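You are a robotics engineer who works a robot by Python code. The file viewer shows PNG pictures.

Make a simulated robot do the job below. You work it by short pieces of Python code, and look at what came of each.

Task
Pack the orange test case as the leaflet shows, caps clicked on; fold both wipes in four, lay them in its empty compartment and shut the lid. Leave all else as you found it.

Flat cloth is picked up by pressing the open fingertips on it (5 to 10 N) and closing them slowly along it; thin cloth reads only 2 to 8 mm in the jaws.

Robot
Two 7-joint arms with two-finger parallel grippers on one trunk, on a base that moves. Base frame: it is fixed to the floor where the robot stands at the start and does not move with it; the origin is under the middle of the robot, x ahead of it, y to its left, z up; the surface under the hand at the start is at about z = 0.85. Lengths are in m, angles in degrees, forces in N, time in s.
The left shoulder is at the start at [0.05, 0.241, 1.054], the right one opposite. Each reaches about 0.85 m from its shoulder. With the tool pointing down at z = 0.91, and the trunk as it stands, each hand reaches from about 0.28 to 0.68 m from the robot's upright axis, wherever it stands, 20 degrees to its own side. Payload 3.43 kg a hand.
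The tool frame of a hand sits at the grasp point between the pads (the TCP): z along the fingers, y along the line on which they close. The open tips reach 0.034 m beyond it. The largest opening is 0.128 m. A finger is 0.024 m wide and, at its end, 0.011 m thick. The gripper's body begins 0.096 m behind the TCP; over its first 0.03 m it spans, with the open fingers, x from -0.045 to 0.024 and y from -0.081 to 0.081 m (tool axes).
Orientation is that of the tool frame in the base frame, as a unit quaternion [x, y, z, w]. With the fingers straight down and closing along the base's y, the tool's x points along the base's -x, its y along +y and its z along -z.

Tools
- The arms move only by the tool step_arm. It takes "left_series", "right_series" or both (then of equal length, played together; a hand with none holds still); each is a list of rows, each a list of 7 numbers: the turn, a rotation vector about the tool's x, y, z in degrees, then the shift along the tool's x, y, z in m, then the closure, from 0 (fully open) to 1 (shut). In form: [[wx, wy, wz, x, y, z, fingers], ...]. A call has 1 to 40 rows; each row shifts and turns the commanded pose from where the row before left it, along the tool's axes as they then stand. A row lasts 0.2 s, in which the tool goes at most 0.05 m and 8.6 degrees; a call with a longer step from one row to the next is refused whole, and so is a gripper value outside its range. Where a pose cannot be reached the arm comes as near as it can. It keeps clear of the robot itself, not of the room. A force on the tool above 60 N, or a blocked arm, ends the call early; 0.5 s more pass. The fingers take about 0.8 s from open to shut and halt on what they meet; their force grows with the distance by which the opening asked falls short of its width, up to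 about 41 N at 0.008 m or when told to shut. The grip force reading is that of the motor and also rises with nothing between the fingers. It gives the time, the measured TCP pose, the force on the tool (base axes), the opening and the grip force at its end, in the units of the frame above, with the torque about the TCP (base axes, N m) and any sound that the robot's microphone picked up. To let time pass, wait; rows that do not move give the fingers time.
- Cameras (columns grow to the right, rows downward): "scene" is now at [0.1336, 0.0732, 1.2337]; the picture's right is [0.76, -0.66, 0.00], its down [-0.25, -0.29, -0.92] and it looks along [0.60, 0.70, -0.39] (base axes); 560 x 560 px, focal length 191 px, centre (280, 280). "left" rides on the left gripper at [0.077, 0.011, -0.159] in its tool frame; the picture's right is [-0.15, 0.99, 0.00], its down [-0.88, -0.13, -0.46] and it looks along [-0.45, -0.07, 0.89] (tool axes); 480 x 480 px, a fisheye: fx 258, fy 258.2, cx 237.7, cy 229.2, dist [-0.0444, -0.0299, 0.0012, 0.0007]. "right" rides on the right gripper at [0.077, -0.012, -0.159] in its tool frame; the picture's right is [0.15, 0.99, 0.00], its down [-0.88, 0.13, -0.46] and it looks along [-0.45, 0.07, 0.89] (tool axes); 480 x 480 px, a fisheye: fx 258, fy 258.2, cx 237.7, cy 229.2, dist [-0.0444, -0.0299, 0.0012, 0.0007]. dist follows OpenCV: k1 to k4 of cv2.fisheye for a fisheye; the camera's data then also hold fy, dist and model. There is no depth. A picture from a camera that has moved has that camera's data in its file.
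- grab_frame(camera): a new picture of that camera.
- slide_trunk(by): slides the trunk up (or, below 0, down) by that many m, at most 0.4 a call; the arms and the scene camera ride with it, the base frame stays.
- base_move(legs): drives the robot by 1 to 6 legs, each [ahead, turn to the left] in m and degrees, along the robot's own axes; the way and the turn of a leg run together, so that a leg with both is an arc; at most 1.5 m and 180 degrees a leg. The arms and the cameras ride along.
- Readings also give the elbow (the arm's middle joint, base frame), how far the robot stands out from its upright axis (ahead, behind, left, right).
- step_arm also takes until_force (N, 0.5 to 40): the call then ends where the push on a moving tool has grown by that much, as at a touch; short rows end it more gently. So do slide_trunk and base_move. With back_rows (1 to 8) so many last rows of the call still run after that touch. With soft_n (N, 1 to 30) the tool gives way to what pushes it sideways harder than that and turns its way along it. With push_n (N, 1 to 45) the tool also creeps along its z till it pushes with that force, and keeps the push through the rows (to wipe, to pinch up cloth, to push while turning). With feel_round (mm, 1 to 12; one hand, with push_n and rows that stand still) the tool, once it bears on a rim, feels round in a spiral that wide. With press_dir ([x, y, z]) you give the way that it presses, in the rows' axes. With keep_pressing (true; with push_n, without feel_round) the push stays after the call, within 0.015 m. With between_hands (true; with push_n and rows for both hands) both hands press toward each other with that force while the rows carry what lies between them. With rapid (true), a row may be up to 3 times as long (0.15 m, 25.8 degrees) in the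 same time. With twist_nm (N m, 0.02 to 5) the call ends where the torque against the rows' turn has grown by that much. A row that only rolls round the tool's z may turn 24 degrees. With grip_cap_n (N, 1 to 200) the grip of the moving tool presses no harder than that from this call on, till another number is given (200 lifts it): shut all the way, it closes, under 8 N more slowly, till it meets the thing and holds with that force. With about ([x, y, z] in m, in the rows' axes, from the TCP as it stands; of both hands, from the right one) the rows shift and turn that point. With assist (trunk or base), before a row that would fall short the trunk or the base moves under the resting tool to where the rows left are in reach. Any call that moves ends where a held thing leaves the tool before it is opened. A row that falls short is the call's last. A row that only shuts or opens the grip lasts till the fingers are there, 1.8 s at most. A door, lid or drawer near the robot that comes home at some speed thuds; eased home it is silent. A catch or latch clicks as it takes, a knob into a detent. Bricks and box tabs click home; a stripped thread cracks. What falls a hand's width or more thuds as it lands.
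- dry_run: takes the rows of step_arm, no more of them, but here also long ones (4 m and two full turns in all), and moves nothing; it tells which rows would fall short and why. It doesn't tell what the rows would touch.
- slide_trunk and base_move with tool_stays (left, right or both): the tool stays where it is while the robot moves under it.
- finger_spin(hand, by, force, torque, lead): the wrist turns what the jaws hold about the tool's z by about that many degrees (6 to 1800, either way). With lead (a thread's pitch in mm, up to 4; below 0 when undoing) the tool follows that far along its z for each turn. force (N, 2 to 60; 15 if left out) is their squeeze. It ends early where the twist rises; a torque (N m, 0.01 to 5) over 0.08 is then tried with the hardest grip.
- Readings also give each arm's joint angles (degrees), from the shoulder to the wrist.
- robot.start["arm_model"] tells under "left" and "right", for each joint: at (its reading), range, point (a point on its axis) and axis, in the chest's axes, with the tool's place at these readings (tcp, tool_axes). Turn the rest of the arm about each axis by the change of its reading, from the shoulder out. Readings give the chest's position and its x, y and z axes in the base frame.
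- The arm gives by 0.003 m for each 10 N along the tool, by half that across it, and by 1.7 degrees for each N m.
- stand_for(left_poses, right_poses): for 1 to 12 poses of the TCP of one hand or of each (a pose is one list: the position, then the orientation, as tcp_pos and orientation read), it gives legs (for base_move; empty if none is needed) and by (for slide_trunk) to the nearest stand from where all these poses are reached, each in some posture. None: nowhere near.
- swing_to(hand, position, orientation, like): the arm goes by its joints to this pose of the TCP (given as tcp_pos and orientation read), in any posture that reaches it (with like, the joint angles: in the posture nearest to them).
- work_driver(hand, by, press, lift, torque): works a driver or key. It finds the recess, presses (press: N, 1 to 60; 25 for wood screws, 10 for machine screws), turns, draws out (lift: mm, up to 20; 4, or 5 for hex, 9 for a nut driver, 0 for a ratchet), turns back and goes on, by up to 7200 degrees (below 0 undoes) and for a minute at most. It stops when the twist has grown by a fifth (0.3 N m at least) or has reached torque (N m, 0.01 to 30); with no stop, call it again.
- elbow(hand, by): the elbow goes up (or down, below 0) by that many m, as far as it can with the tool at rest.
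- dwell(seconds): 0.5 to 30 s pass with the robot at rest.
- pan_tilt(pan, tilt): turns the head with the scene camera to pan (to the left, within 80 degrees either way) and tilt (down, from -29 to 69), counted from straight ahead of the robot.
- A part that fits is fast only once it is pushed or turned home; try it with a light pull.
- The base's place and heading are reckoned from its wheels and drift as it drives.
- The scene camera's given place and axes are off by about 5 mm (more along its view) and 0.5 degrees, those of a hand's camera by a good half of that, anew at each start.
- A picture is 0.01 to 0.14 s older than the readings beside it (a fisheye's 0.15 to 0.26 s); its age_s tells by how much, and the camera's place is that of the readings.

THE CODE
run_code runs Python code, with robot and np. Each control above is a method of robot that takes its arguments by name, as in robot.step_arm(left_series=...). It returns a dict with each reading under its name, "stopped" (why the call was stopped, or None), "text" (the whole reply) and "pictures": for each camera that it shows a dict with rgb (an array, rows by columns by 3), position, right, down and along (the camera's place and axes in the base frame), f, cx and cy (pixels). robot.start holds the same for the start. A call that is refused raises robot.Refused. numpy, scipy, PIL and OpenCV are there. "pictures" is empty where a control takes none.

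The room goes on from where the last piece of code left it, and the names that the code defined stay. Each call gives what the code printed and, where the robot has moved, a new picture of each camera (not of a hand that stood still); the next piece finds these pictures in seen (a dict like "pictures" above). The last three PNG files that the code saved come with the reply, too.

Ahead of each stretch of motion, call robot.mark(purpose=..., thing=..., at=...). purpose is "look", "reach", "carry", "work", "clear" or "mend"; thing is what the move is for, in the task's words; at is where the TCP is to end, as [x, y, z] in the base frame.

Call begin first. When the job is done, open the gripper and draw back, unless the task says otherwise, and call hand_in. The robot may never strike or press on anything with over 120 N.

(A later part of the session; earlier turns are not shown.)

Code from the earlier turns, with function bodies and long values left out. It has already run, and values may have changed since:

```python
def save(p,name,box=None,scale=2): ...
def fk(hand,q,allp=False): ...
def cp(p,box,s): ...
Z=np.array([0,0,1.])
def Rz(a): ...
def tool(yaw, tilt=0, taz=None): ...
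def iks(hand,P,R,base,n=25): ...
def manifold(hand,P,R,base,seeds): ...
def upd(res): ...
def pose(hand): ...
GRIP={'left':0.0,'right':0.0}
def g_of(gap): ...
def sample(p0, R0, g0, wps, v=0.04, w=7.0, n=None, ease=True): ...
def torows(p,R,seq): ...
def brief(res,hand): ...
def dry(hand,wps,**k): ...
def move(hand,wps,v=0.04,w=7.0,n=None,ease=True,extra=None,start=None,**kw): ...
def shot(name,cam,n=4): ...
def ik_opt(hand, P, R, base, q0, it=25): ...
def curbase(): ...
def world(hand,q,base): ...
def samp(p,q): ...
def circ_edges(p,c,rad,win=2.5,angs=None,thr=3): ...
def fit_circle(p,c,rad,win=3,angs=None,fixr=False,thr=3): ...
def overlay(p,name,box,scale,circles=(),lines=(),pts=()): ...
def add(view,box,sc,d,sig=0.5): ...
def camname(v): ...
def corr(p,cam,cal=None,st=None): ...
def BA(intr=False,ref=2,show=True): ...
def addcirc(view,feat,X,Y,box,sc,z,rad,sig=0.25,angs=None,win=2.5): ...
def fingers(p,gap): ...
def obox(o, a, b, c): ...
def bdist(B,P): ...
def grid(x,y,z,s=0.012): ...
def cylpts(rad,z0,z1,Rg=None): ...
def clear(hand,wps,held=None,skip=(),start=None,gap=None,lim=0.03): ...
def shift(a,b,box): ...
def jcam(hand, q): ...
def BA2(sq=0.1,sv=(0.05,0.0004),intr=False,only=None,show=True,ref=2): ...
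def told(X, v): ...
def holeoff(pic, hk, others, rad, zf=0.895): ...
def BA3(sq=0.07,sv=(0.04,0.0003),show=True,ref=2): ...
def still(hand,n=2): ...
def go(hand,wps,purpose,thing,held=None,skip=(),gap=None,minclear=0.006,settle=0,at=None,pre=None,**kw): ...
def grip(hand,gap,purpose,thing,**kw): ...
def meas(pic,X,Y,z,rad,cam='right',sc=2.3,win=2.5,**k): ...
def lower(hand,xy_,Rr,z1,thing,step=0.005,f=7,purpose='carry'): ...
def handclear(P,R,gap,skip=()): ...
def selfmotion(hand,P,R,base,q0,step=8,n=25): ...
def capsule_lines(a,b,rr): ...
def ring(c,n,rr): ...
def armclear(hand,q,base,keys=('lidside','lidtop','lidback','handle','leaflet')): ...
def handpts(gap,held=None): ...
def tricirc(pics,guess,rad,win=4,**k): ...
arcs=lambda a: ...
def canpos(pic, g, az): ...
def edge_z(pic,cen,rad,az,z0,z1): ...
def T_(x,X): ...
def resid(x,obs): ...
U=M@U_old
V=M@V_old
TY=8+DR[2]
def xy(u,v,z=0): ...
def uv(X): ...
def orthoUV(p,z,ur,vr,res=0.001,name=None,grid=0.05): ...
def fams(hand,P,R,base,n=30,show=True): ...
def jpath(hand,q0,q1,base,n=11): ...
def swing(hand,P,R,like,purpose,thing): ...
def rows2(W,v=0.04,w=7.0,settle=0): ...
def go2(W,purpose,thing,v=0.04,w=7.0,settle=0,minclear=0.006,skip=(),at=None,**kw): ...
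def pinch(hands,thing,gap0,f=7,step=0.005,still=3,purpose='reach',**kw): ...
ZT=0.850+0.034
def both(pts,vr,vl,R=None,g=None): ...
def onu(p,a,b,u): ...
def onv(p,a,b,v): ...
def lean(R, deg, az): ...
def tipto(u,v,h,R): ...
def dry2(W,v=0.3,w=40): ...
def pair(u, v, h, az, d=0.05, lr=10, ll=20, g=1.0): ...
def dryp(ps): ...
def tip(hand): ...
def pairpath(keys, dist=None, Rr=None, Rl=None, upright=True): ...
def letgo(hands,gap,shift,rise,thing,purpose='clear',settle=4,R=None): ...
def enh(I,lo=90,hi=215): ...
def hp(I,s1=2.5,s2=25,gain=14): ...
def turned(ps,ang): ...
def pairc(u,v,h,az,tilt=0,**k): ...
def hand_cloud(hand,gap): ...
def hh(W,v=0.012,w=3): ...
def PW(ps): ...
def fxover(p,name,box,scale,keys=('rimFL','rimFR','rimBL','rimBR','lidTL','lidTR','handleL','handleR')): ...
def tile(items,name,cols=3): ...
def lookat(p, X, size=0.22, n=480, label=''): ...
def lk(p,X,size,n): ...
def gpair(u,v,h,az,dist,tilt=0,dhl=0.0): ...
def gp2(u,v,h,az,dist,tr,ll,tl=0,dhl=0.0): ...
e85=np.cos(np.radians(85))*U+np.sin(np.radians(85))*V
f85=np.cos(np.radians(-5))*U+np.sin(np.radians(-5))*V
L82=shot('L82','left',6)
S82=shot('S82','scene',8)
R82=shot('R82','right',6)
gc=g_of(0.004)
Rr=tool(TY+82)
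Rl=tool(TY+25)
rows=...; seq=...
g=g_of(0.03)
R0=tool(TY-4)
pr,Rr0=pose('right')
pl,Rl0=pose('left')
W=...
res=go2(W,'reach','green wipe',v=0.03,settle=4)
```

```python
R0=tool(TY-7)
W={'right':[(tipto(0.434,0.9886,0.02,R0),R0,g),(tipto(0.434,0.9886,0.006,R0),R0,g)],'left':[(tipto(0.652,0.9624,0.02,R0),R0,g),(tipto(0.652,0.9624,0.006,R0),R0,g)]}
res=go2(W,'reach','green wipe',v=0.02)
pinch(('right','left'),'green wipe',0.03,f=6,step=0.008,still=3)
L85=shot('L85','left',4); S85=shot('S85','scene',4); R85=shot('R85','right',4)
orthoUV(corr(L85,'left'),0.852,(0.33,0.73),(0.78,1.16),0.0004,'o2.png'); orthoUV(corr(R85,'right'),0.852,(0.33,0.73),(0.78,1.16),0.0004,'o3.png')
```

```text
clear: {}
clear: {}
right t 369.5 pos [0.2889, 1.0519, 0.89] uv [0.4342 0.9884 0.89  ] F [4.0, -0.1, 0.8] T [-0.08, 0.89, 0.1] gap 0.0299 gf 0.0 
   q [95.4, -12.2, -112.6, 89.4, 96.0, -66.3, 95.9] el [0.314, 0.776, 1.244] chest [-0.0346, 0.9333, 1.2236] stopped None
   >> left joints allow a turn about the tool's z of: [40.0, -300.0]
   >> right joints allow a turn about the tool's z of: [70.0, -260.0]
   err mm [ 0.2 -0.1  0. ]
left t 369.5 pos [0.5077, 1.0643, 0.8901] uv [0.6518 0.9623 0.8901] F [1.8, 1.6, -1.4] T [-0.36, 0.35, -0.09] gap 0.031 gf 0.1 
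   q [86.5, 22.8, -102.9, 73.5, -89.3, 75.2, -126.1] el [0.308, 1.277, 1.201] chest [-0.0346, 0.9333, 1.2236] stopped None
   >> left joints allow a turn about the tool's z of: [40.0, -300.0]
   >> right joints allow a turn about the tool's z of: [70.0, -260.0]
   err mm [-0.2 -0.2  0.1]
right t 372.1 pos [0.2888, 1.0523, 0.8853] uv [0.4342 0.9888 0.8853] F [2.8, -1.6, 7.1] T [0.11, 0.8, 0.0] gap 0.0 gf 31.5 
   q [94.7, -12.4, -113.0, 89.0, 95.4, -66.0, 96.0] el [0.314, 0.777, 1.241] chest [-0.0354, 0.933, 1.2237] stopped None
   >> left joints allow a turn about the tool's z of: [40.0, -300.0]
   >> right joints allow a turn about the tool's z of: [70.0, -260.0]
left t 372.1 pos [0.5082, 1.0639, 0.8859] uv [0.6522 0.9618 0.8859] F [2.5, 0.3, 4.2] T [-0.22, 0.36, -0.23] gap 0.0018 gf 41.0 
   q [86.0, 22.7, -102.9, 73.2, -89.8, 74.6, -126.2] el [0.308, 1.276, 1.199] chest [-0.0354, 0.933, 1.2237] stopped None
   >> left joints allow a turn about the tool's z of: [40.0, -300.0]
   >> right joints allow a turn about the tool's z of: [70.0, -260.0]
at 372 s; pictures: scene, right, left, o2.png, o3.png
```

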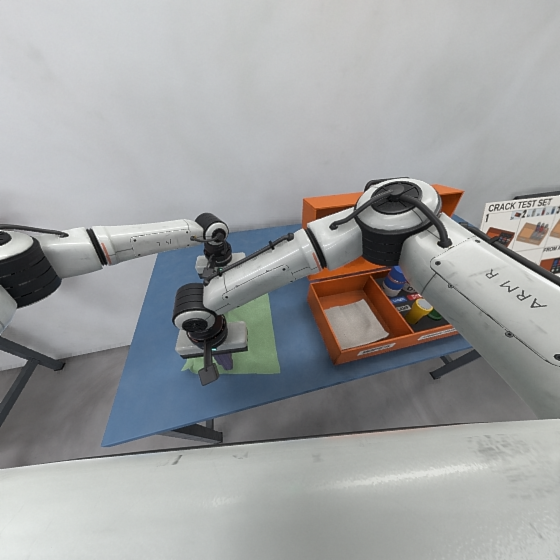

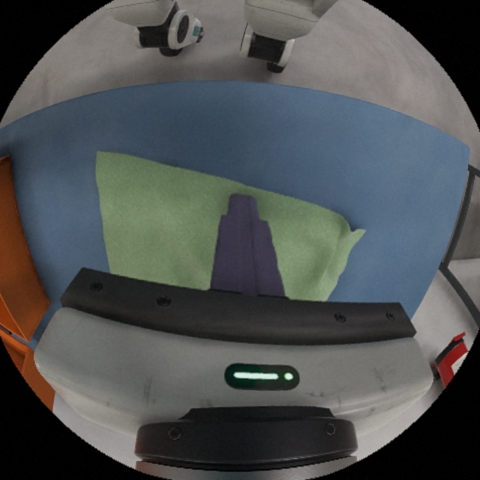

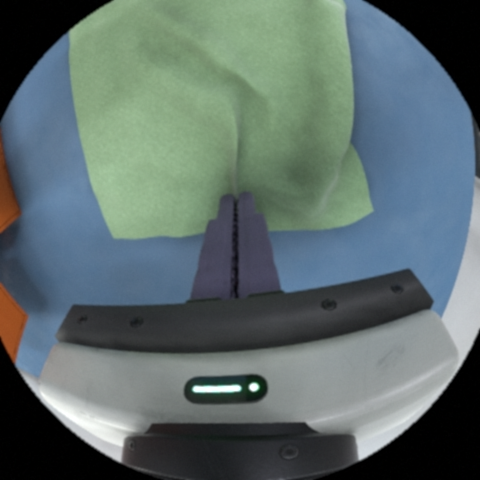

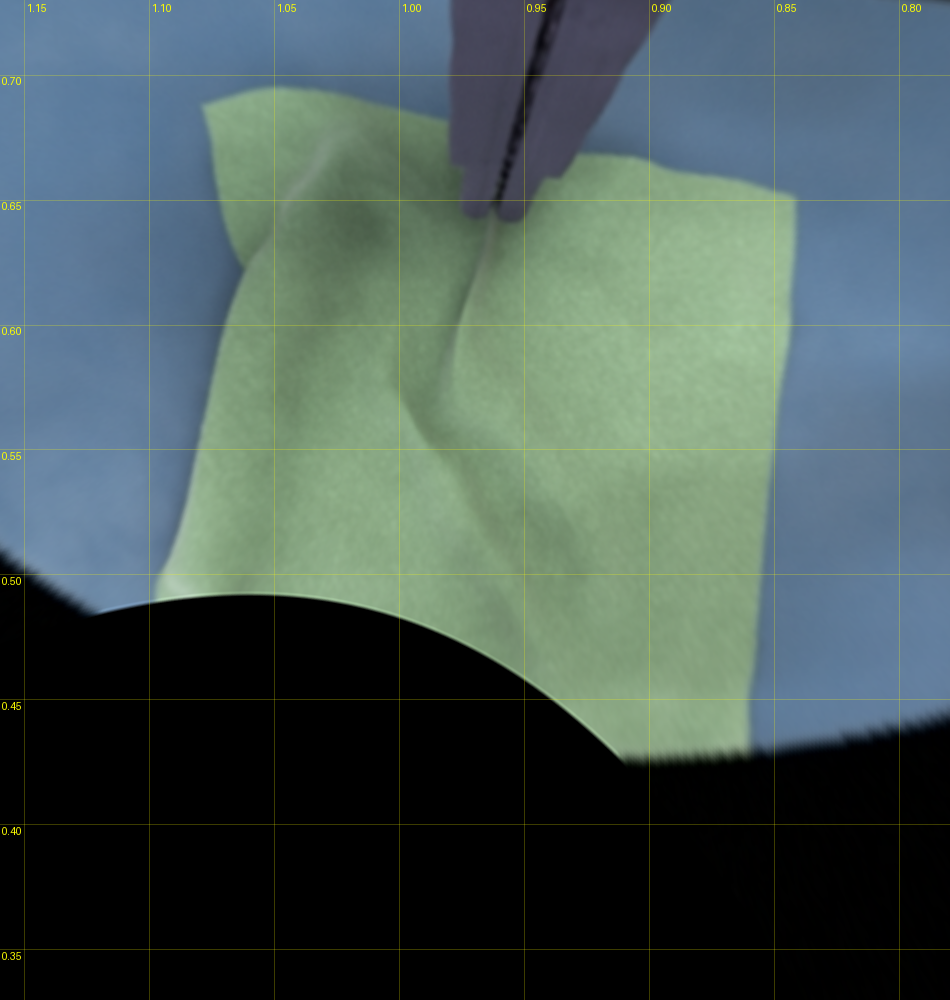

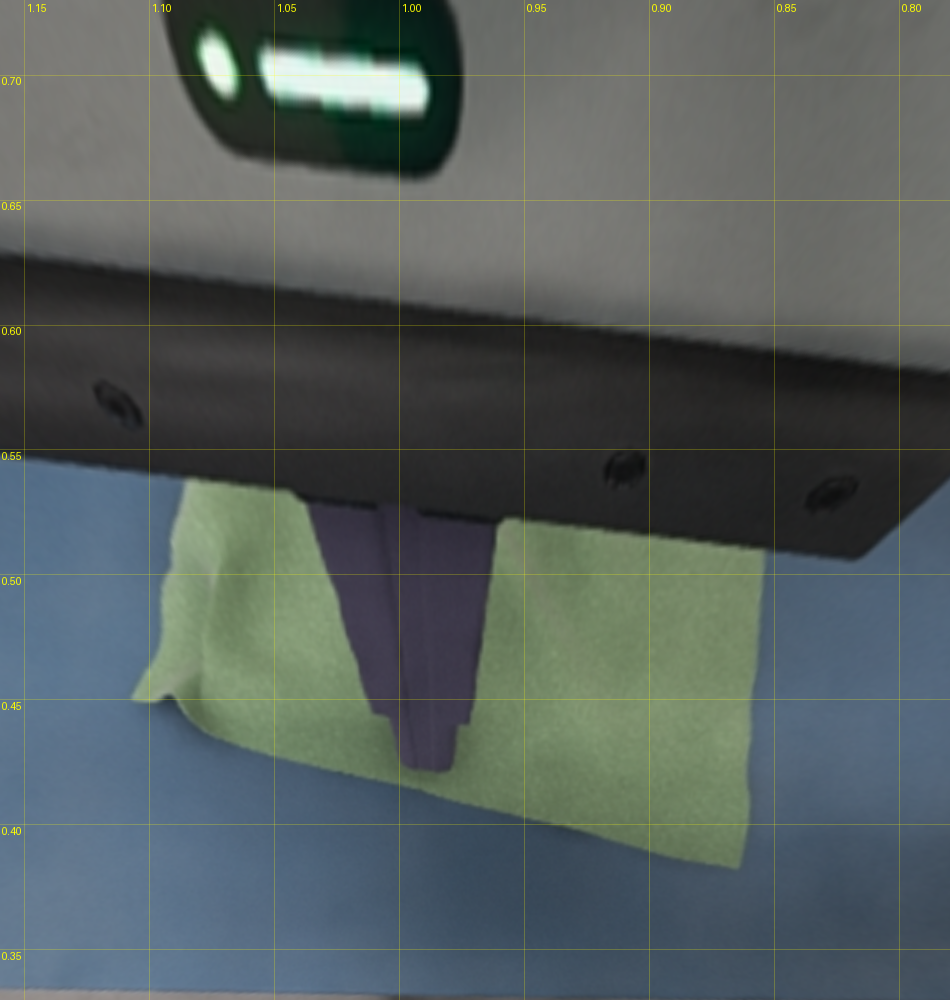

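```python
p,R_=pose('right'); g=g_of(0.042)
robot.mark(purpose='mend',thing='green wipe',at=p.tolist())
seq=[(p+Z*0.008,R_,1.0),(p+Z*0.008,R_,g),(p+Z*0.008,R_,g)]
res=upd(robot.step_arm(right_series=torows(p,R_,seq))); GRIP['right']=g; brief(res,'right')
pinch(('right',),'green wipe',0.042,f=7,step=0.004,still=4,purpose='mend')
L85=shot('L85','left',4); R85=shot('R85','right',4)
orthoUV(corr(L85,'left'),0.852,(0.33,0.73),(0.78,1.16),0.0004,'o2.png'); orthoUV(corr(R85,'right'),0.852,(0.33,0.73),(0.78,1.16),0.0004,'o3.png')
```

```text
right t 373.2 pos [0.2886, 1.0518, 0.8912] uv [0.4339 0.9884 0.8912] F [3.7, -1.2, -3.2] T [0.13, 0.94, -0.05] gap 0.0418 gf 0.2 
   q [95.3, -12.1, -112.3, 89.6, 95.7, -66.6, 96.1] el [0.314, 0.775, 1.244] chest [-0.035, 0.9332, 1.2236] stopped None
   >> right joints allow a turn about the tool's z of: [70.0, -260.0]
right t 382.8 pos [0.289, 1.0529, 0.8854] uv [0.4345 0.9894 0.8854] F [3.6, -1.0, 7.3] T [0.2, 0.87, 0.03] gap 0.0029 gf 7.3 
   q [94.2, -12.2, -112.5, 88.9, 95.0, -66.4, 96.2] el [0.314, 0.776, 1.238] chest [-0.0353, 0.9331, 1.2237] stopped None
   >> right joints allow a turn about the tool's z of: [70.0, -260.0]
at 383 s; pictures: scene, o2.png, o3.png
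```

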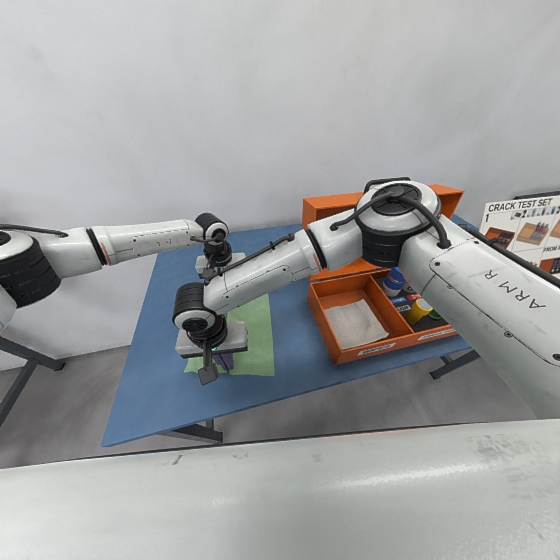

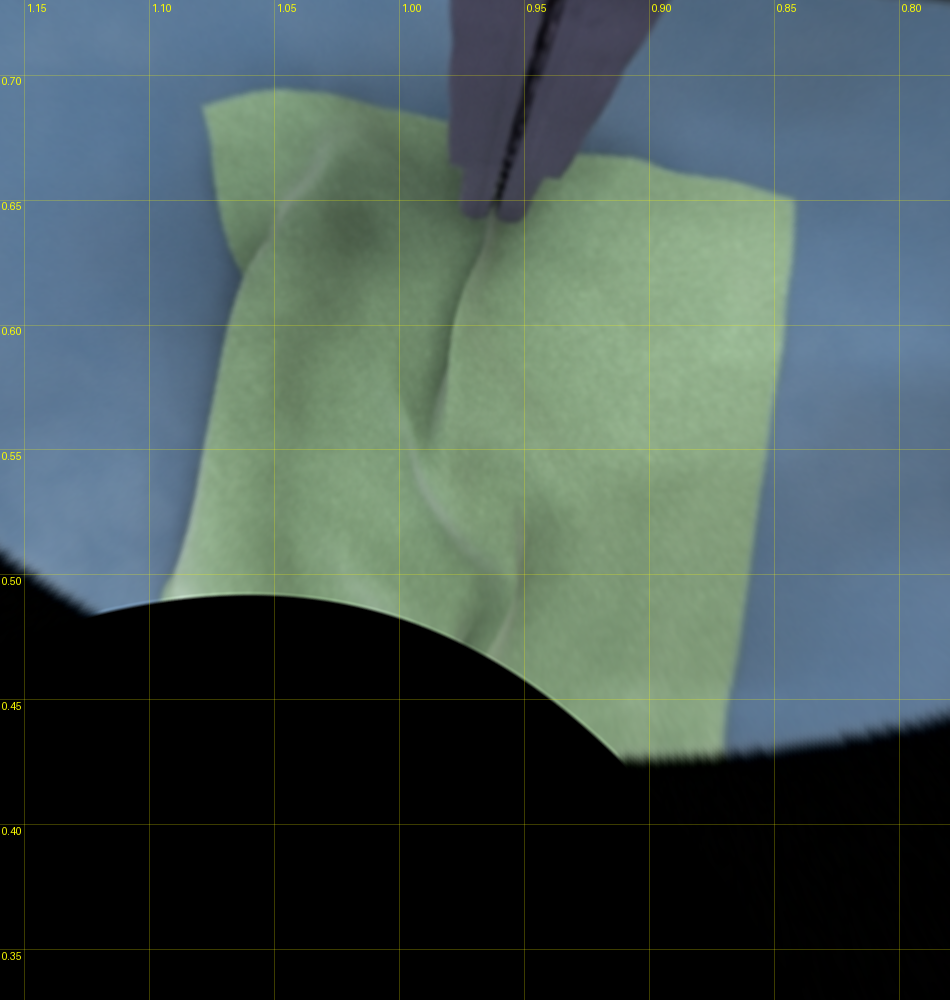

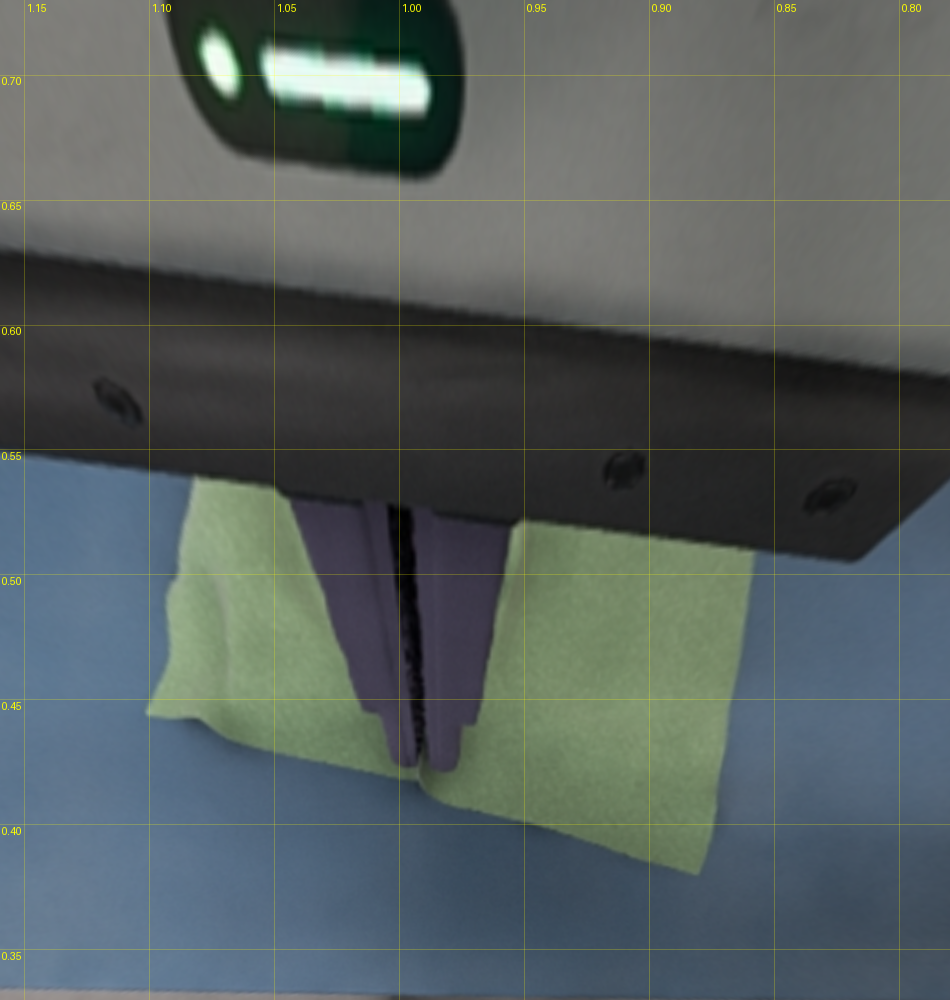

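```python
robot.mark(purpose='work',thing='green wipe',at=pose('right')[0].tolist())
res=upd(robot.step_arm(right_series=[[0,0,0,0,0,-0.0008,g_of(0.0068)],[0,0,0,0,0,0,1.0]])); brief(res,'right'); GRIP['right']=1.0
if res['right_finger_gap']>0.001:
    a=uv(tip('left'))-uv(tip('right')); az0=np.degrees(np.arctan2(a[1],a[0])); m=uv((tip('left')+tip('right'))/2); D1=np.hypot(*a[:2]); print(az0,m,D1)
    Rk=tool(TY+az0)
    W,_=pairpath([(m[0],m[1],0.03,az0),(0.54,0.98,0.11,az0+3),(0.535,0.992,0.175,0)],dist=D1+0.003,Rr=Rk,Rl=Rk)
    res=go2(W,'work','green wipe',v=0.022,settle=5)
    L86=shot('L86','left',4); S86=shot('S86','scene',8); R86=shot('R86','right',6)
    save(S86,'s.png',(150,250,300,400),6); save(L86,'l.png',(140,0,340,250),4); save(R86,'r.png',(180,120,310,250),7)
```

```text
right t 383.8 pos [0.2887, 1.0524, 0.8854] uv [0.4341 0.989  0.8854] F [4.2, -0.7, 5.2] T [0.08, 0.85, 0.04] gap 0.0018 gf 41.2 
   q [94.2, -12.0, -112.5, 89.1, 94.8, -66.3, 96.3] el [0.315, 0.775, 1.238] chest [-0.0352, 0.9331, 1.2237] stopped None
   >> right joints allow a turn about the tool's z of: [70.0, -260.0]
-7.165682580550872 [0.54335457 0.97549081 0.85165143] 0.2201374944856403
clear: {}
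clear: {}
right t 386.9 pos [0.2776, 1.0539, 1.0561] uv [0.4234 0.9924 1.0561] F [1.8, 0.3, -2.8] T [-0.29, 0.47, 0.01] gap 0.0018 gf 41.5 
   q [109.2, -8.1, -93.8, 92.1, 109.0, -83.1, 88.4] el [0.303, 0.756, 1.322] chest [-0.0346, 0.9333, 1.2229] stopped None
   >> left joints allow a turn about the tool's z of: [50.0, -310.0]
   >> right joints allow a turn about the tool's z of: [90.0, -260.0]
   err mm [-0.1  0.4 -2.9]
left t 386.9 pos [0.4984, 1.0926, 1.056] uv [0.6476 0.9918 1.056 ] F [1.3, -0.1, -2.0] T [0.05, 0.21, -0.15] gap 0.0018 gf 40.8 
   q [101.5, 28.9, -95.4, 78.9, -80.2, 92.7, -120.4] el [0.291, 1.307, 1.277] chest [-0.0346, 0.9333, 1.2229] stopped None
   >> left joints allow a turn about the tool's z of: [50.0, -310.0]
   >> right joints allow a turn about the tool's z of: [90.0, -260.0]
   err mm [ 1.1 -0.1 -3. ]
at 387 s; pictures: scene, right, left, s.png, l.png, r.png
```

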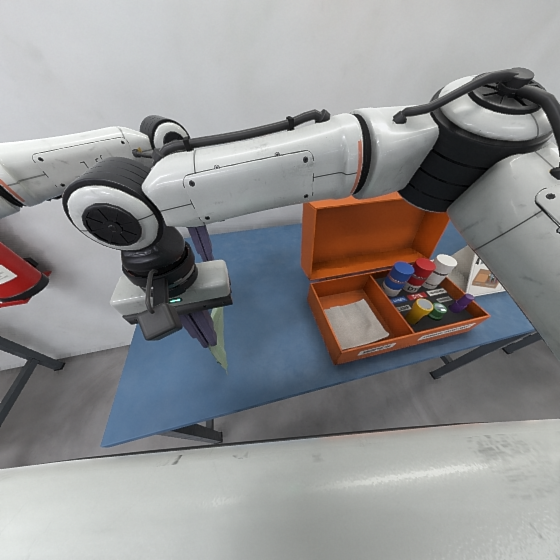

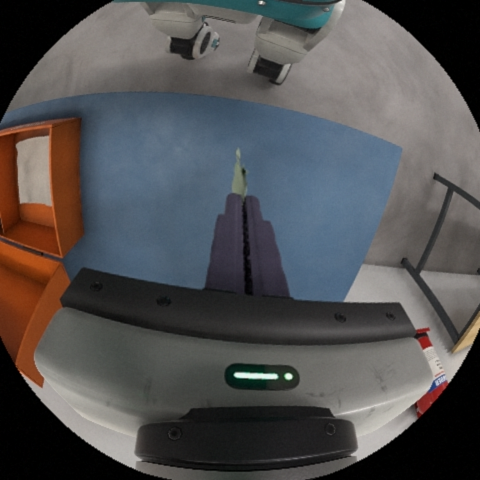

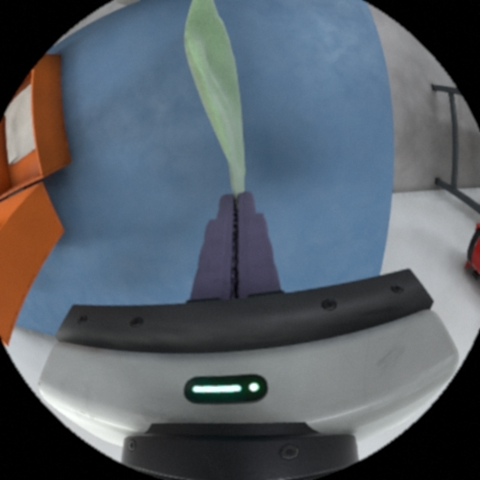

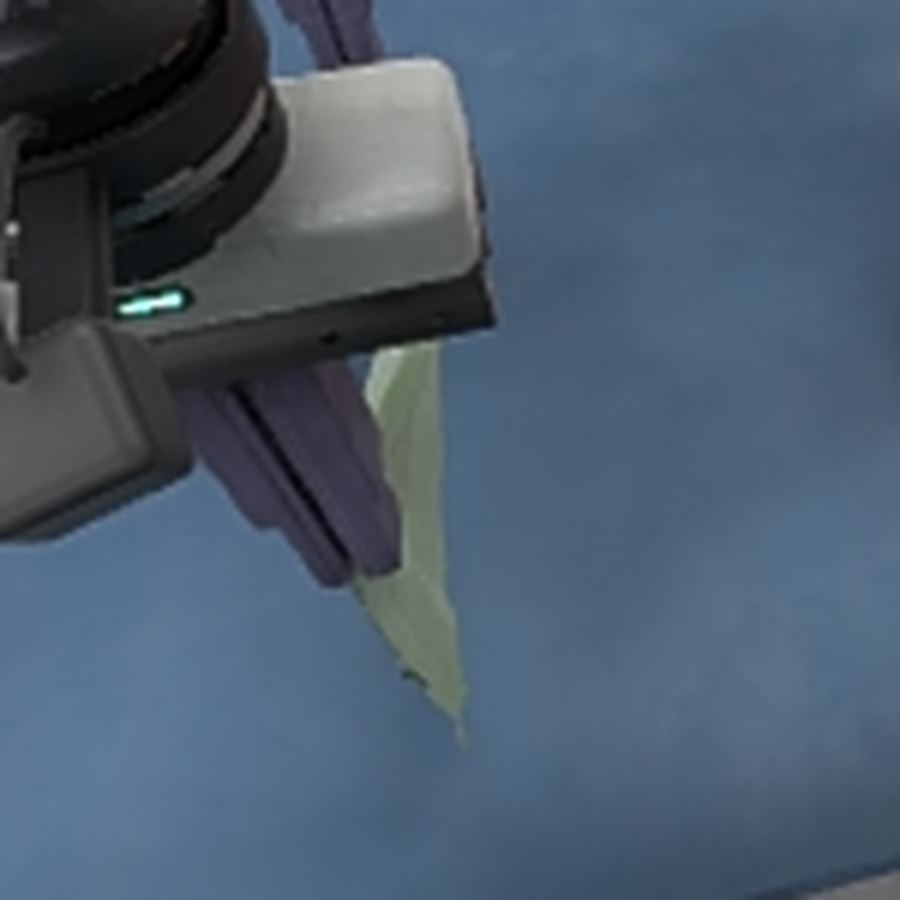

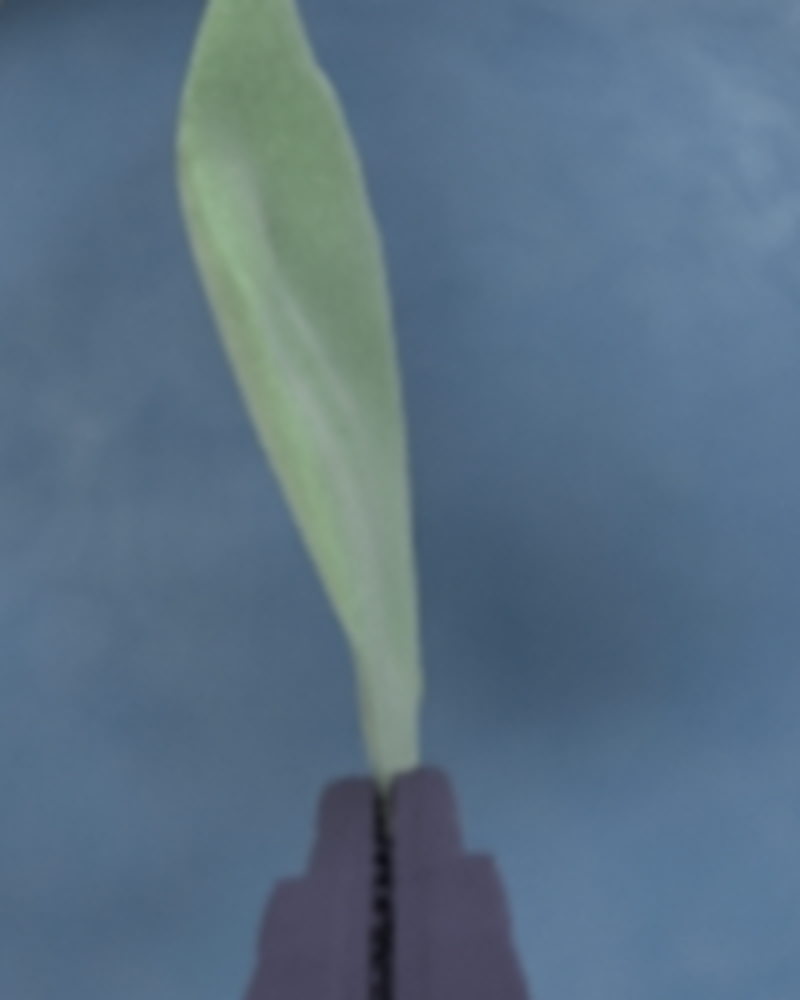

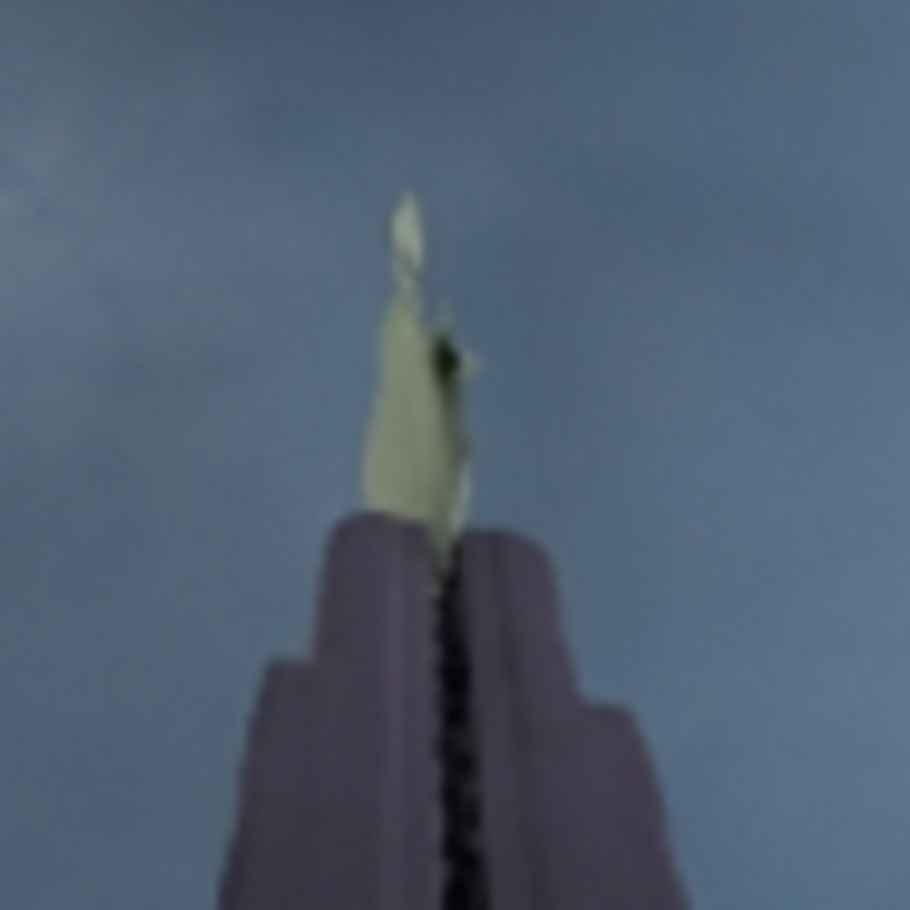

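```python
Rk=tool(TY+0)
keys=[(0.535,v_,h,0) for v_,h in ((0.997,0.135),(0.985,0.12),(0.955,0.098),(0.91,0.055),(0.875,0.02),(0.862,0.007))]
W,_=pairpath(keys,dist=D1+0.003,Rr=Rk,Rl=Rk)
res=go2(W,'work','green wipe',v=0.02,settle=1)
if res is not None:
    letgo(('left','right'),0.036,-V*0.008,Z*0.085+V*0.02,'green wipe')
    L87=shot('L87','left',8); S87=shot('S87','scene',8); R87=shot('R87','right',8)
    for n,p in (('o.png',corr(S87,'scene')),('o2.png',corr(L87,'left')),('o3.png',corr(R87,'right'))): orthoUV(p,0.853,(0.36,0.72),(0.79,1.05),0.00036,n)
```

```text
clear: {}
clear: {}
right t 389.9 pos [0.3016, 0.9252, 0.8915] uv [0.4245 0.8615 0.8915] F [2.7, 1.9, -0.6] T [-0.53, 0.59, -0.06] gap 0.0018 gf 41.7 
   q [97.3, 10.5, -115.2, 110.6, 88.1, -65.4, 88.6] el [0.322, 0.654, 1.254] chest [-0.0346, 0.9333, 1.2229] stopped None
   >> left joints allow a turn about the tool's z of: [50.0, -290.0]
   >> right joints allow a turn about the tool's z of: [80.0, -260.0]
   err mm [ 1.1 -0.3  0.5]
left t 389.9 pos [0.521, 0.9643, 0.8913] uv [0.6474 0.8615 0.8913] F [1.4, 0.1, 1.6] T [0.04, 0.39, -0.18] gap 0.0018 gf 41.1 
   q [85.1, 5.1, -101.5, 56.8, -87.6, 77.2, -117.4] el [0.324, 1.183, 1.192] chest [-0.0346, 0.9333, 1.2229] stopped None
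   >> left joints allow a turn about the tool's z of: [50.0, -290.0]
   >> right joints allow a turn about the tool's z of: [80.0, -260.0]
   err mm [ 0.9 -0.4  0.3]
left t 392.5 pos [0.5193, 0.976, 0.9769] uv [0.6477 0.8733 0.9769] F [0.7, 0.2, 0.2] T [-0.04, 0.22, -0.16] gap 0.036 gf 0.0 
   q [93.1, 8.9, -97.8, 62.5, -83.7, 84.9, -116.4] el [0.324, 1.203, 1.237] chest [-0.0345, 0.9333, 1.2236] stopped None
   >> left joints allow a turn about the tool's z of: [50.0, -290.0]
   >> right joints allow a turn about the tool's z of: [120.0, -260.0]
right t 392.5 pos [0.2995, 0.9365, 0.9764] uv [0.4244 0.873  0.9764] F [1.5, 0.4, -2.8] T [-0.14, 0.38, -0.1] gap 0.036 gf 0.1 
   q [105.7, 11.4, -106.6, 112.2, 99.4, -72.2, 86.7] el [0.313, 0.65, 1.302] chest [-0.0345, 0.9333, 1.2236] stopped None
   >> left joints allow a turn about the tool's z of: [50.0, -290.0]
   >> right joints allow a turn about the tool's z of: [120.0, -260.0]
at 393 s; pictures: scene, right, left, o.png, o2.png, o3.png
```

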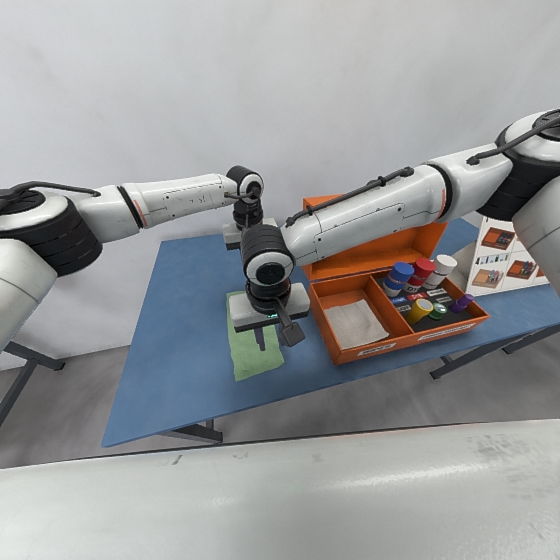

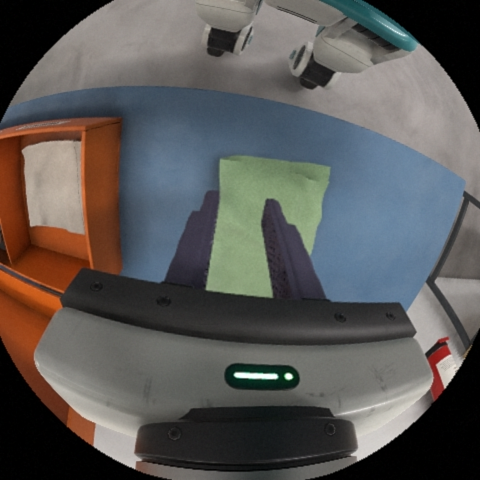

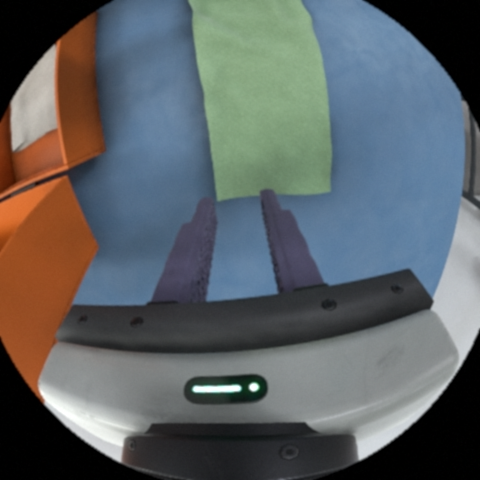

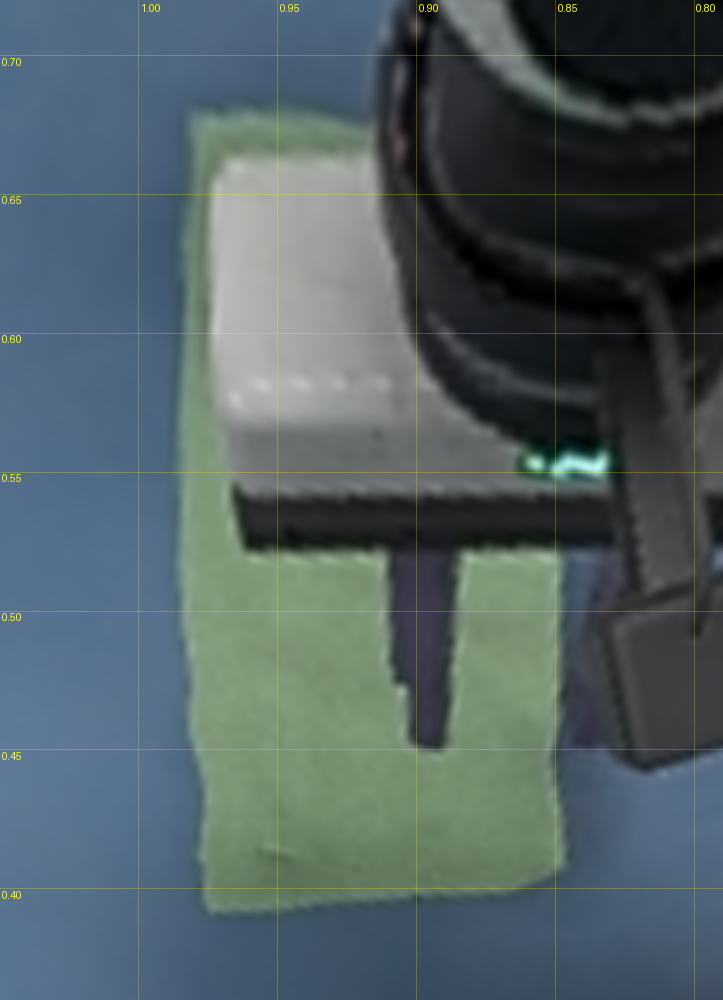

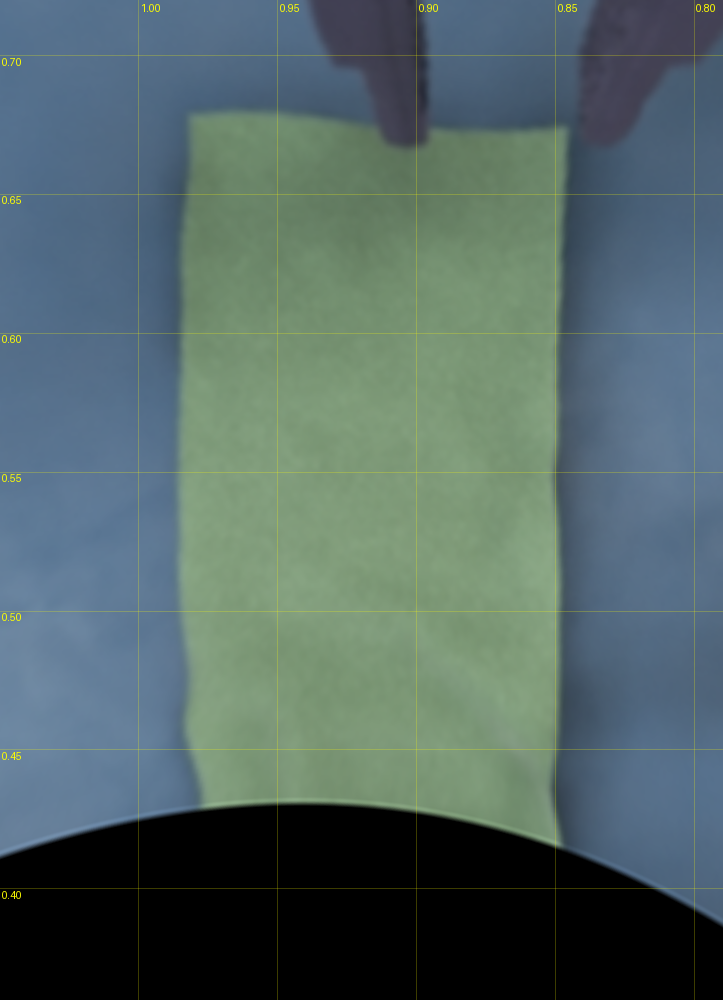

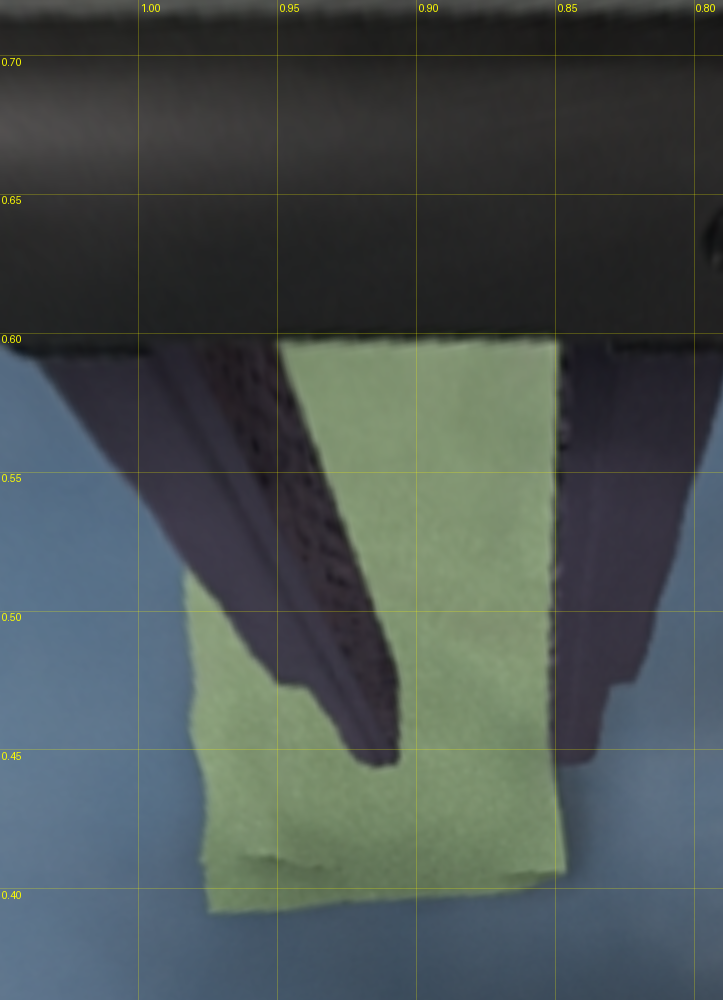

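```python
g=g_of(0.042); KG=dict(lr=6,ll=20)
ps=[pair(0.537,0.895,0.085,30,d=0.112,lr=2,ll=6,g=g),pair(0.537,0.908,0.065,65,d=0.085,lr=4,ll=14,g=g),pair(0.5365,0.9135,0.03,91,d=0.051,g=g,**KG),pair(0.5365,0.9135,0.0115,91,d=0.051,g=g,**KG)]
W=PW(ps); W['right'][-1]=(W['right'][-1][0]-Z*0.002,)+W['right'][-1][1:]; print(hh(W))
if hh(W)[0]>0.015:
    res=go2(W,'reach','green wipe',v=0.03,w=7,settle=1)
    if res is not None:
        L88a=shot('L88a','left',3)
        pinch(('right','left'),'green wipe',0.042,f=7,step=0.006,still=4)
        L88=shot('L88','left',4); R88=shot('R88','right',4)
        for n,p in (('o.png',corr(L88a,'left')),('o2.png',corr(L88,'left')),('o3.png',corr(R88,'right'))): orthoUV(p,0.853,(0.36,0.72),(0.79,1.05),0.00045,n)
```

```text
(np.float64(0.027), 30, 34)
clear: {}
clear: {}
right t 396.0 pos [0.4134, 0.9426, 0.8925] uv [0.5376 0.859  0.8925] F [0.1, 0.2, -1.0] T [-0.13, 0.21, 0.04] gap 0.0418 gf 0.0 
   q [89.5, 11.9, -107.1, 86.3, 93.7, -67.5, -27.3] el [0.323, 0.647, 1.216] chest [-0.0347, 0.9333, 1.2243] stopped None
   >> left joints allow a turn about the tool's z of: [150.0, -190.0]
   >> right joints allow a turn about the tool's z of: [200.0, -140.0]
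   err mm [ 0.2  0.1 -0.8]
left t 396.0 pos [0.3907, 1.057, 0.8929] uv [0.5353 0.9756 0.8929] F [0.9, 0.9, 0.7] T [-0.12, 0.15, -0.22] gap 0.0418 gf 0.1 
   q [83.1, 47.9, -102.4, 111.0, -95.0, 55.8, -16.6] el [0.235, 1.392, 1.193] chest [-0.0347, 0.9333, 1.2243] stopped None
   >> left joints allow a turn about the tool's z of: [150.0, -190.0]
   >> right joints allow a turn about the tool's z of: [200.0, -140.0]
   err mm [ 0.  -0.5 -0.5]
right t 404.8 pos [0.413, 0.945, 0.8863] uv [0.5376 0.8614 0.8863] F [3.0, 1.0, 6.1] T [-0.21, 0.57, 0.07] gap 0.0032 gf 4.7 
   q [88.6, 11.4, -107.2, 85.9, 92.6, -66.9, -27.3] el [0.323, 0.65, 1.211] chest [-0.0357, 0.9332, 1.2243] stopped None
   >> left joints allow a turn about the tool's z of: [150.0, -190.0]
   >> right joints allow a turn about the tool's z of: [200.0, -140.0]
left t 404.8 pos [0.3921, 1.0539, 0.8881] uv [0.5362 0.9723 0.8881] F [0.6, 2.2, 9.5] T [-0.2, -0.02, -0.34] gap 0.0032 gf 6.9 
   q [82.2, 47.2, -102.3, 110.3, -95.8, 55.3, -16.1] el [0.238, 1.389, 1.19] chest [-0.0357, 0.9332, 1.2243] stopped None
   >> left joints allow a turn about the tool's z of: [150.0, -190.0]
   >> right joints allow a turn about the tool's z of: [200.0, -140.0]
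at 405 s; pictures: scene, right, left, o.png, o2.png, o3.png
```

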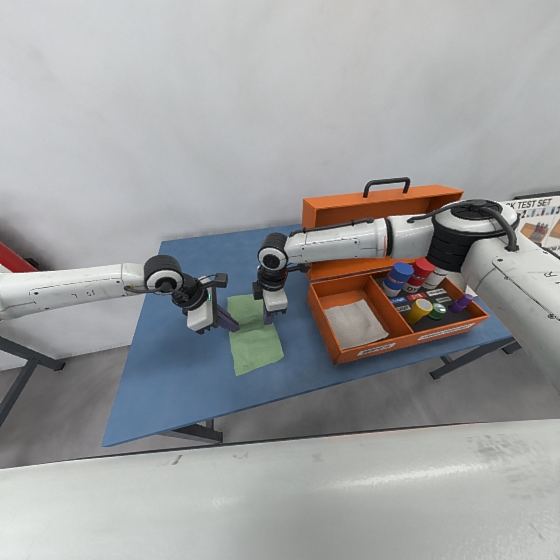

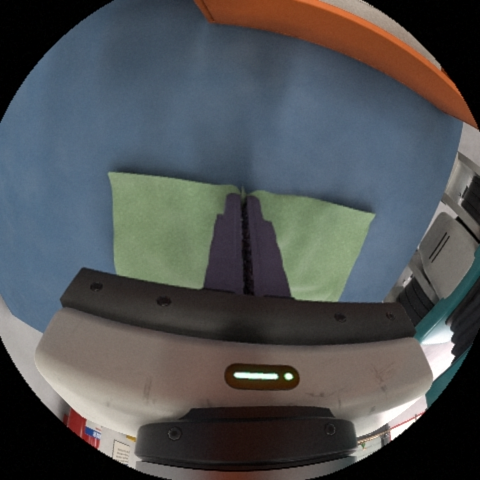

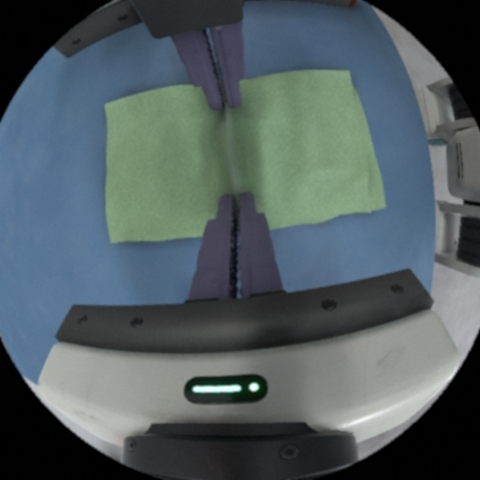

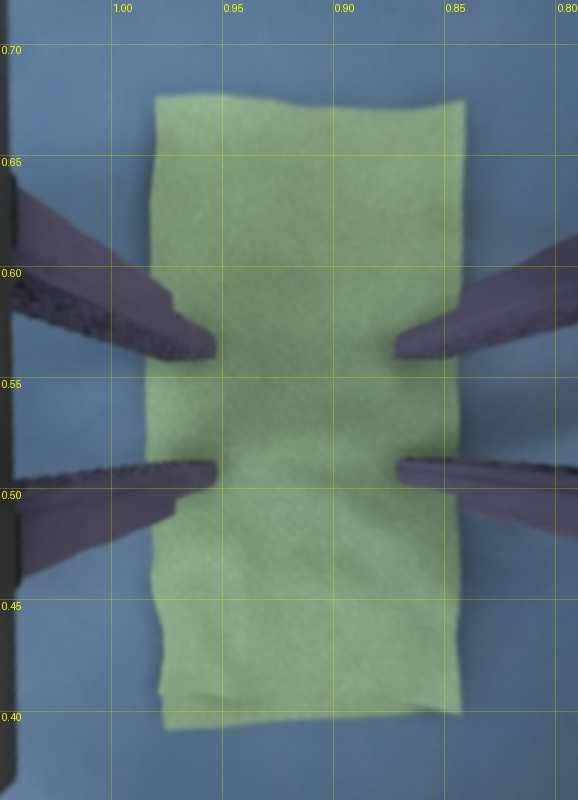

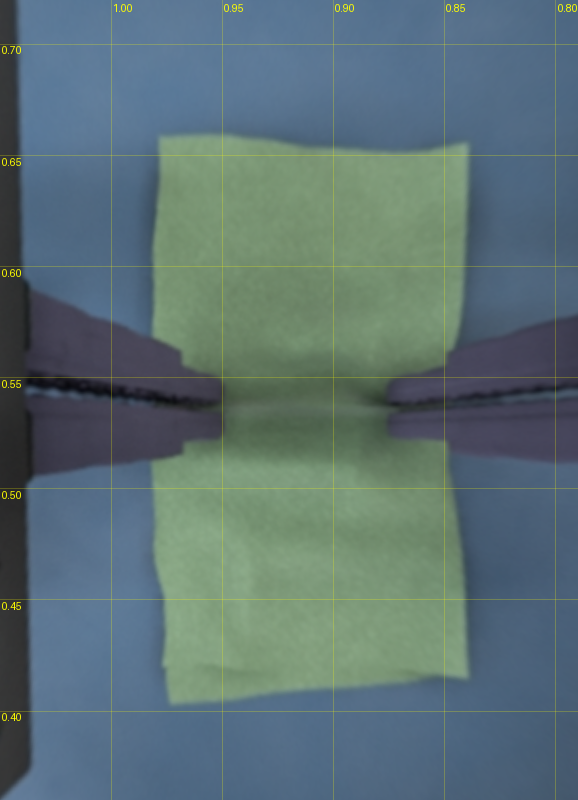

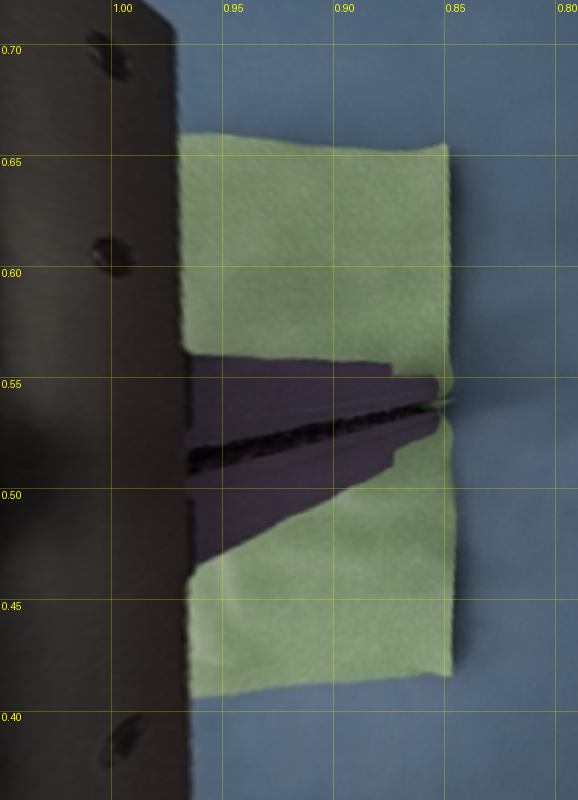

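```python
robot.mark(purpose='work',thing='green wipe',at=pose('right')[0].tolist())
rw=[[0,0,0,0,0,-0.0008,g_of(0.007)],[0,0,0,0,0,0,1.0]]
res=upd(robot.step_arm(right_series=rw,left_series=rw)); brief(res,'right'); brief(res,'left'); GRIP['right']=GRIP['left']=1.0
a=uv(tip('left'))-uv(tip('right')); DH=np.hypot(*a[:2])/2; m=uv((tip('left')+tip('right'))/2); print(DH,m)
KK=dict(d=DH,**KG)
if min(res['right_finger_gap'],res['left_finger_gap'])>0.001:
    ps=[pairc(m[0],m[1],0.035,91,0,**KK),pairc(m[0],m[1],0.13,91,0,**KK),pairc(0.53,0.89,0.205,91,2,**KK),pairc(0.522,0.78,0.228,90,8,**KK),pairc(0.52,0.65,0.224,89,18,**KK),pairc(0.53,0.614,0.205,89,22,**KK)]
    W=PW(ps); print(hh(W))
    res=go2(W,'carry','green wipe',v=0.026,settle=5)
    if res is not None:
        R89=shot('R89','right',4); L89=shot('L89','left',4); S89=shot('S89','scene',4)
        save(L89,'l.png',(110,20,370,280),3.6); save(R89,'r.png',(120,80,380,300),3.6); save(S89,'s.png',(290,200,470,380),5)
```

```text
right t 407.9 pos [0.4131, 0.9447, 0.8862] uv [0.5377 0.8611 0.8862] F [1.0, 0.5, 6.1] T [-0.31, 0.5, -0.01] gap 0.0018 gf 38.7 
   q [88.4, 11.3, -106.9, 85.4, 92.9, -67.4, -27.7] el [0.323, 0.65, 1.21] chest [-0.0357, 0.9332, 1.2244] stopped None
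   >> left joints allow a turn about the tool's z of: [150.0, -190.0]
   >> right joints allow a turn about the tool's z of: [200.0, -140.0]
left t 407.9 pos [0.3914, 1.0538, 0.8881] uv [0.5355 0.9723 0.8881] F [1.8, 1.1, 6.0] T [-0.11, 0.2, -0.26] gap 0.0025 gf 37.9 
   q [82.1, 47.3, -102.3, 110.8, -96.7, 55.3, -15.4] el [0.237, 1.389, 1.189] chest [-0.0357, 0.9332, 1.2244] stopped None
   >> left joints allow a turn about the tool's z of: [150.0, -190.0]
   >> right joints allow a turn about the tool's z of: [200.0, -140.0]
0.04791788023213461 [0.5367647  0.91254479 0.8543126 ]
(np.float64(0.02), 19, 42)
clear: {}
clear: {}
right t 413.0 pos [0.4439, 0.6462, 1.0824] uv [0.5157 0.5618 1.0824] F [1.1, 1.5, 0.3] T [-0.52, 0.44, -0.06] gap 0.0018 gf 38.5 
   q [107.2, 69.2, -95.4, 114.4, 91.8, -76.0, -54.3] el [0.139, 0.41, 1.259] chest [-0.0346, 0.9333, 1.223] stopped None
   >> left joints allow a turn about the tool's z of: [180.0, -180.0]
   >> right joints allow a turn about the tool's z of: [220.0, -110.0]
   err mm [-0.6 -1.  -4. ]
left t 413.0 pos [0.4284, 0.7569, 1.0795] uv [0.5198 0.6735 1.0795] F [1.7, 0.2, -1.1] T [-0.27, 0.17, -0.13] gap 0.0025 gf 37.0 
   q [106.7, -6.2, -95.8, 84.0, -97.0, 68.0, 9.3] el [0.309, 1.122, 1.309] chest [-0.0346, 0.9333, 1.223] stopped None
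   >> left joints allow a turn about the tool's z of: [180.0, -180.0]
   >> right joints allow a turn about the tool's z of: [220.0, -110.0]
   err mm [ 0.8 -0.1 -5.1]
at 414 s; pictures: scene, right, left, l.png, r.png, s.png
```

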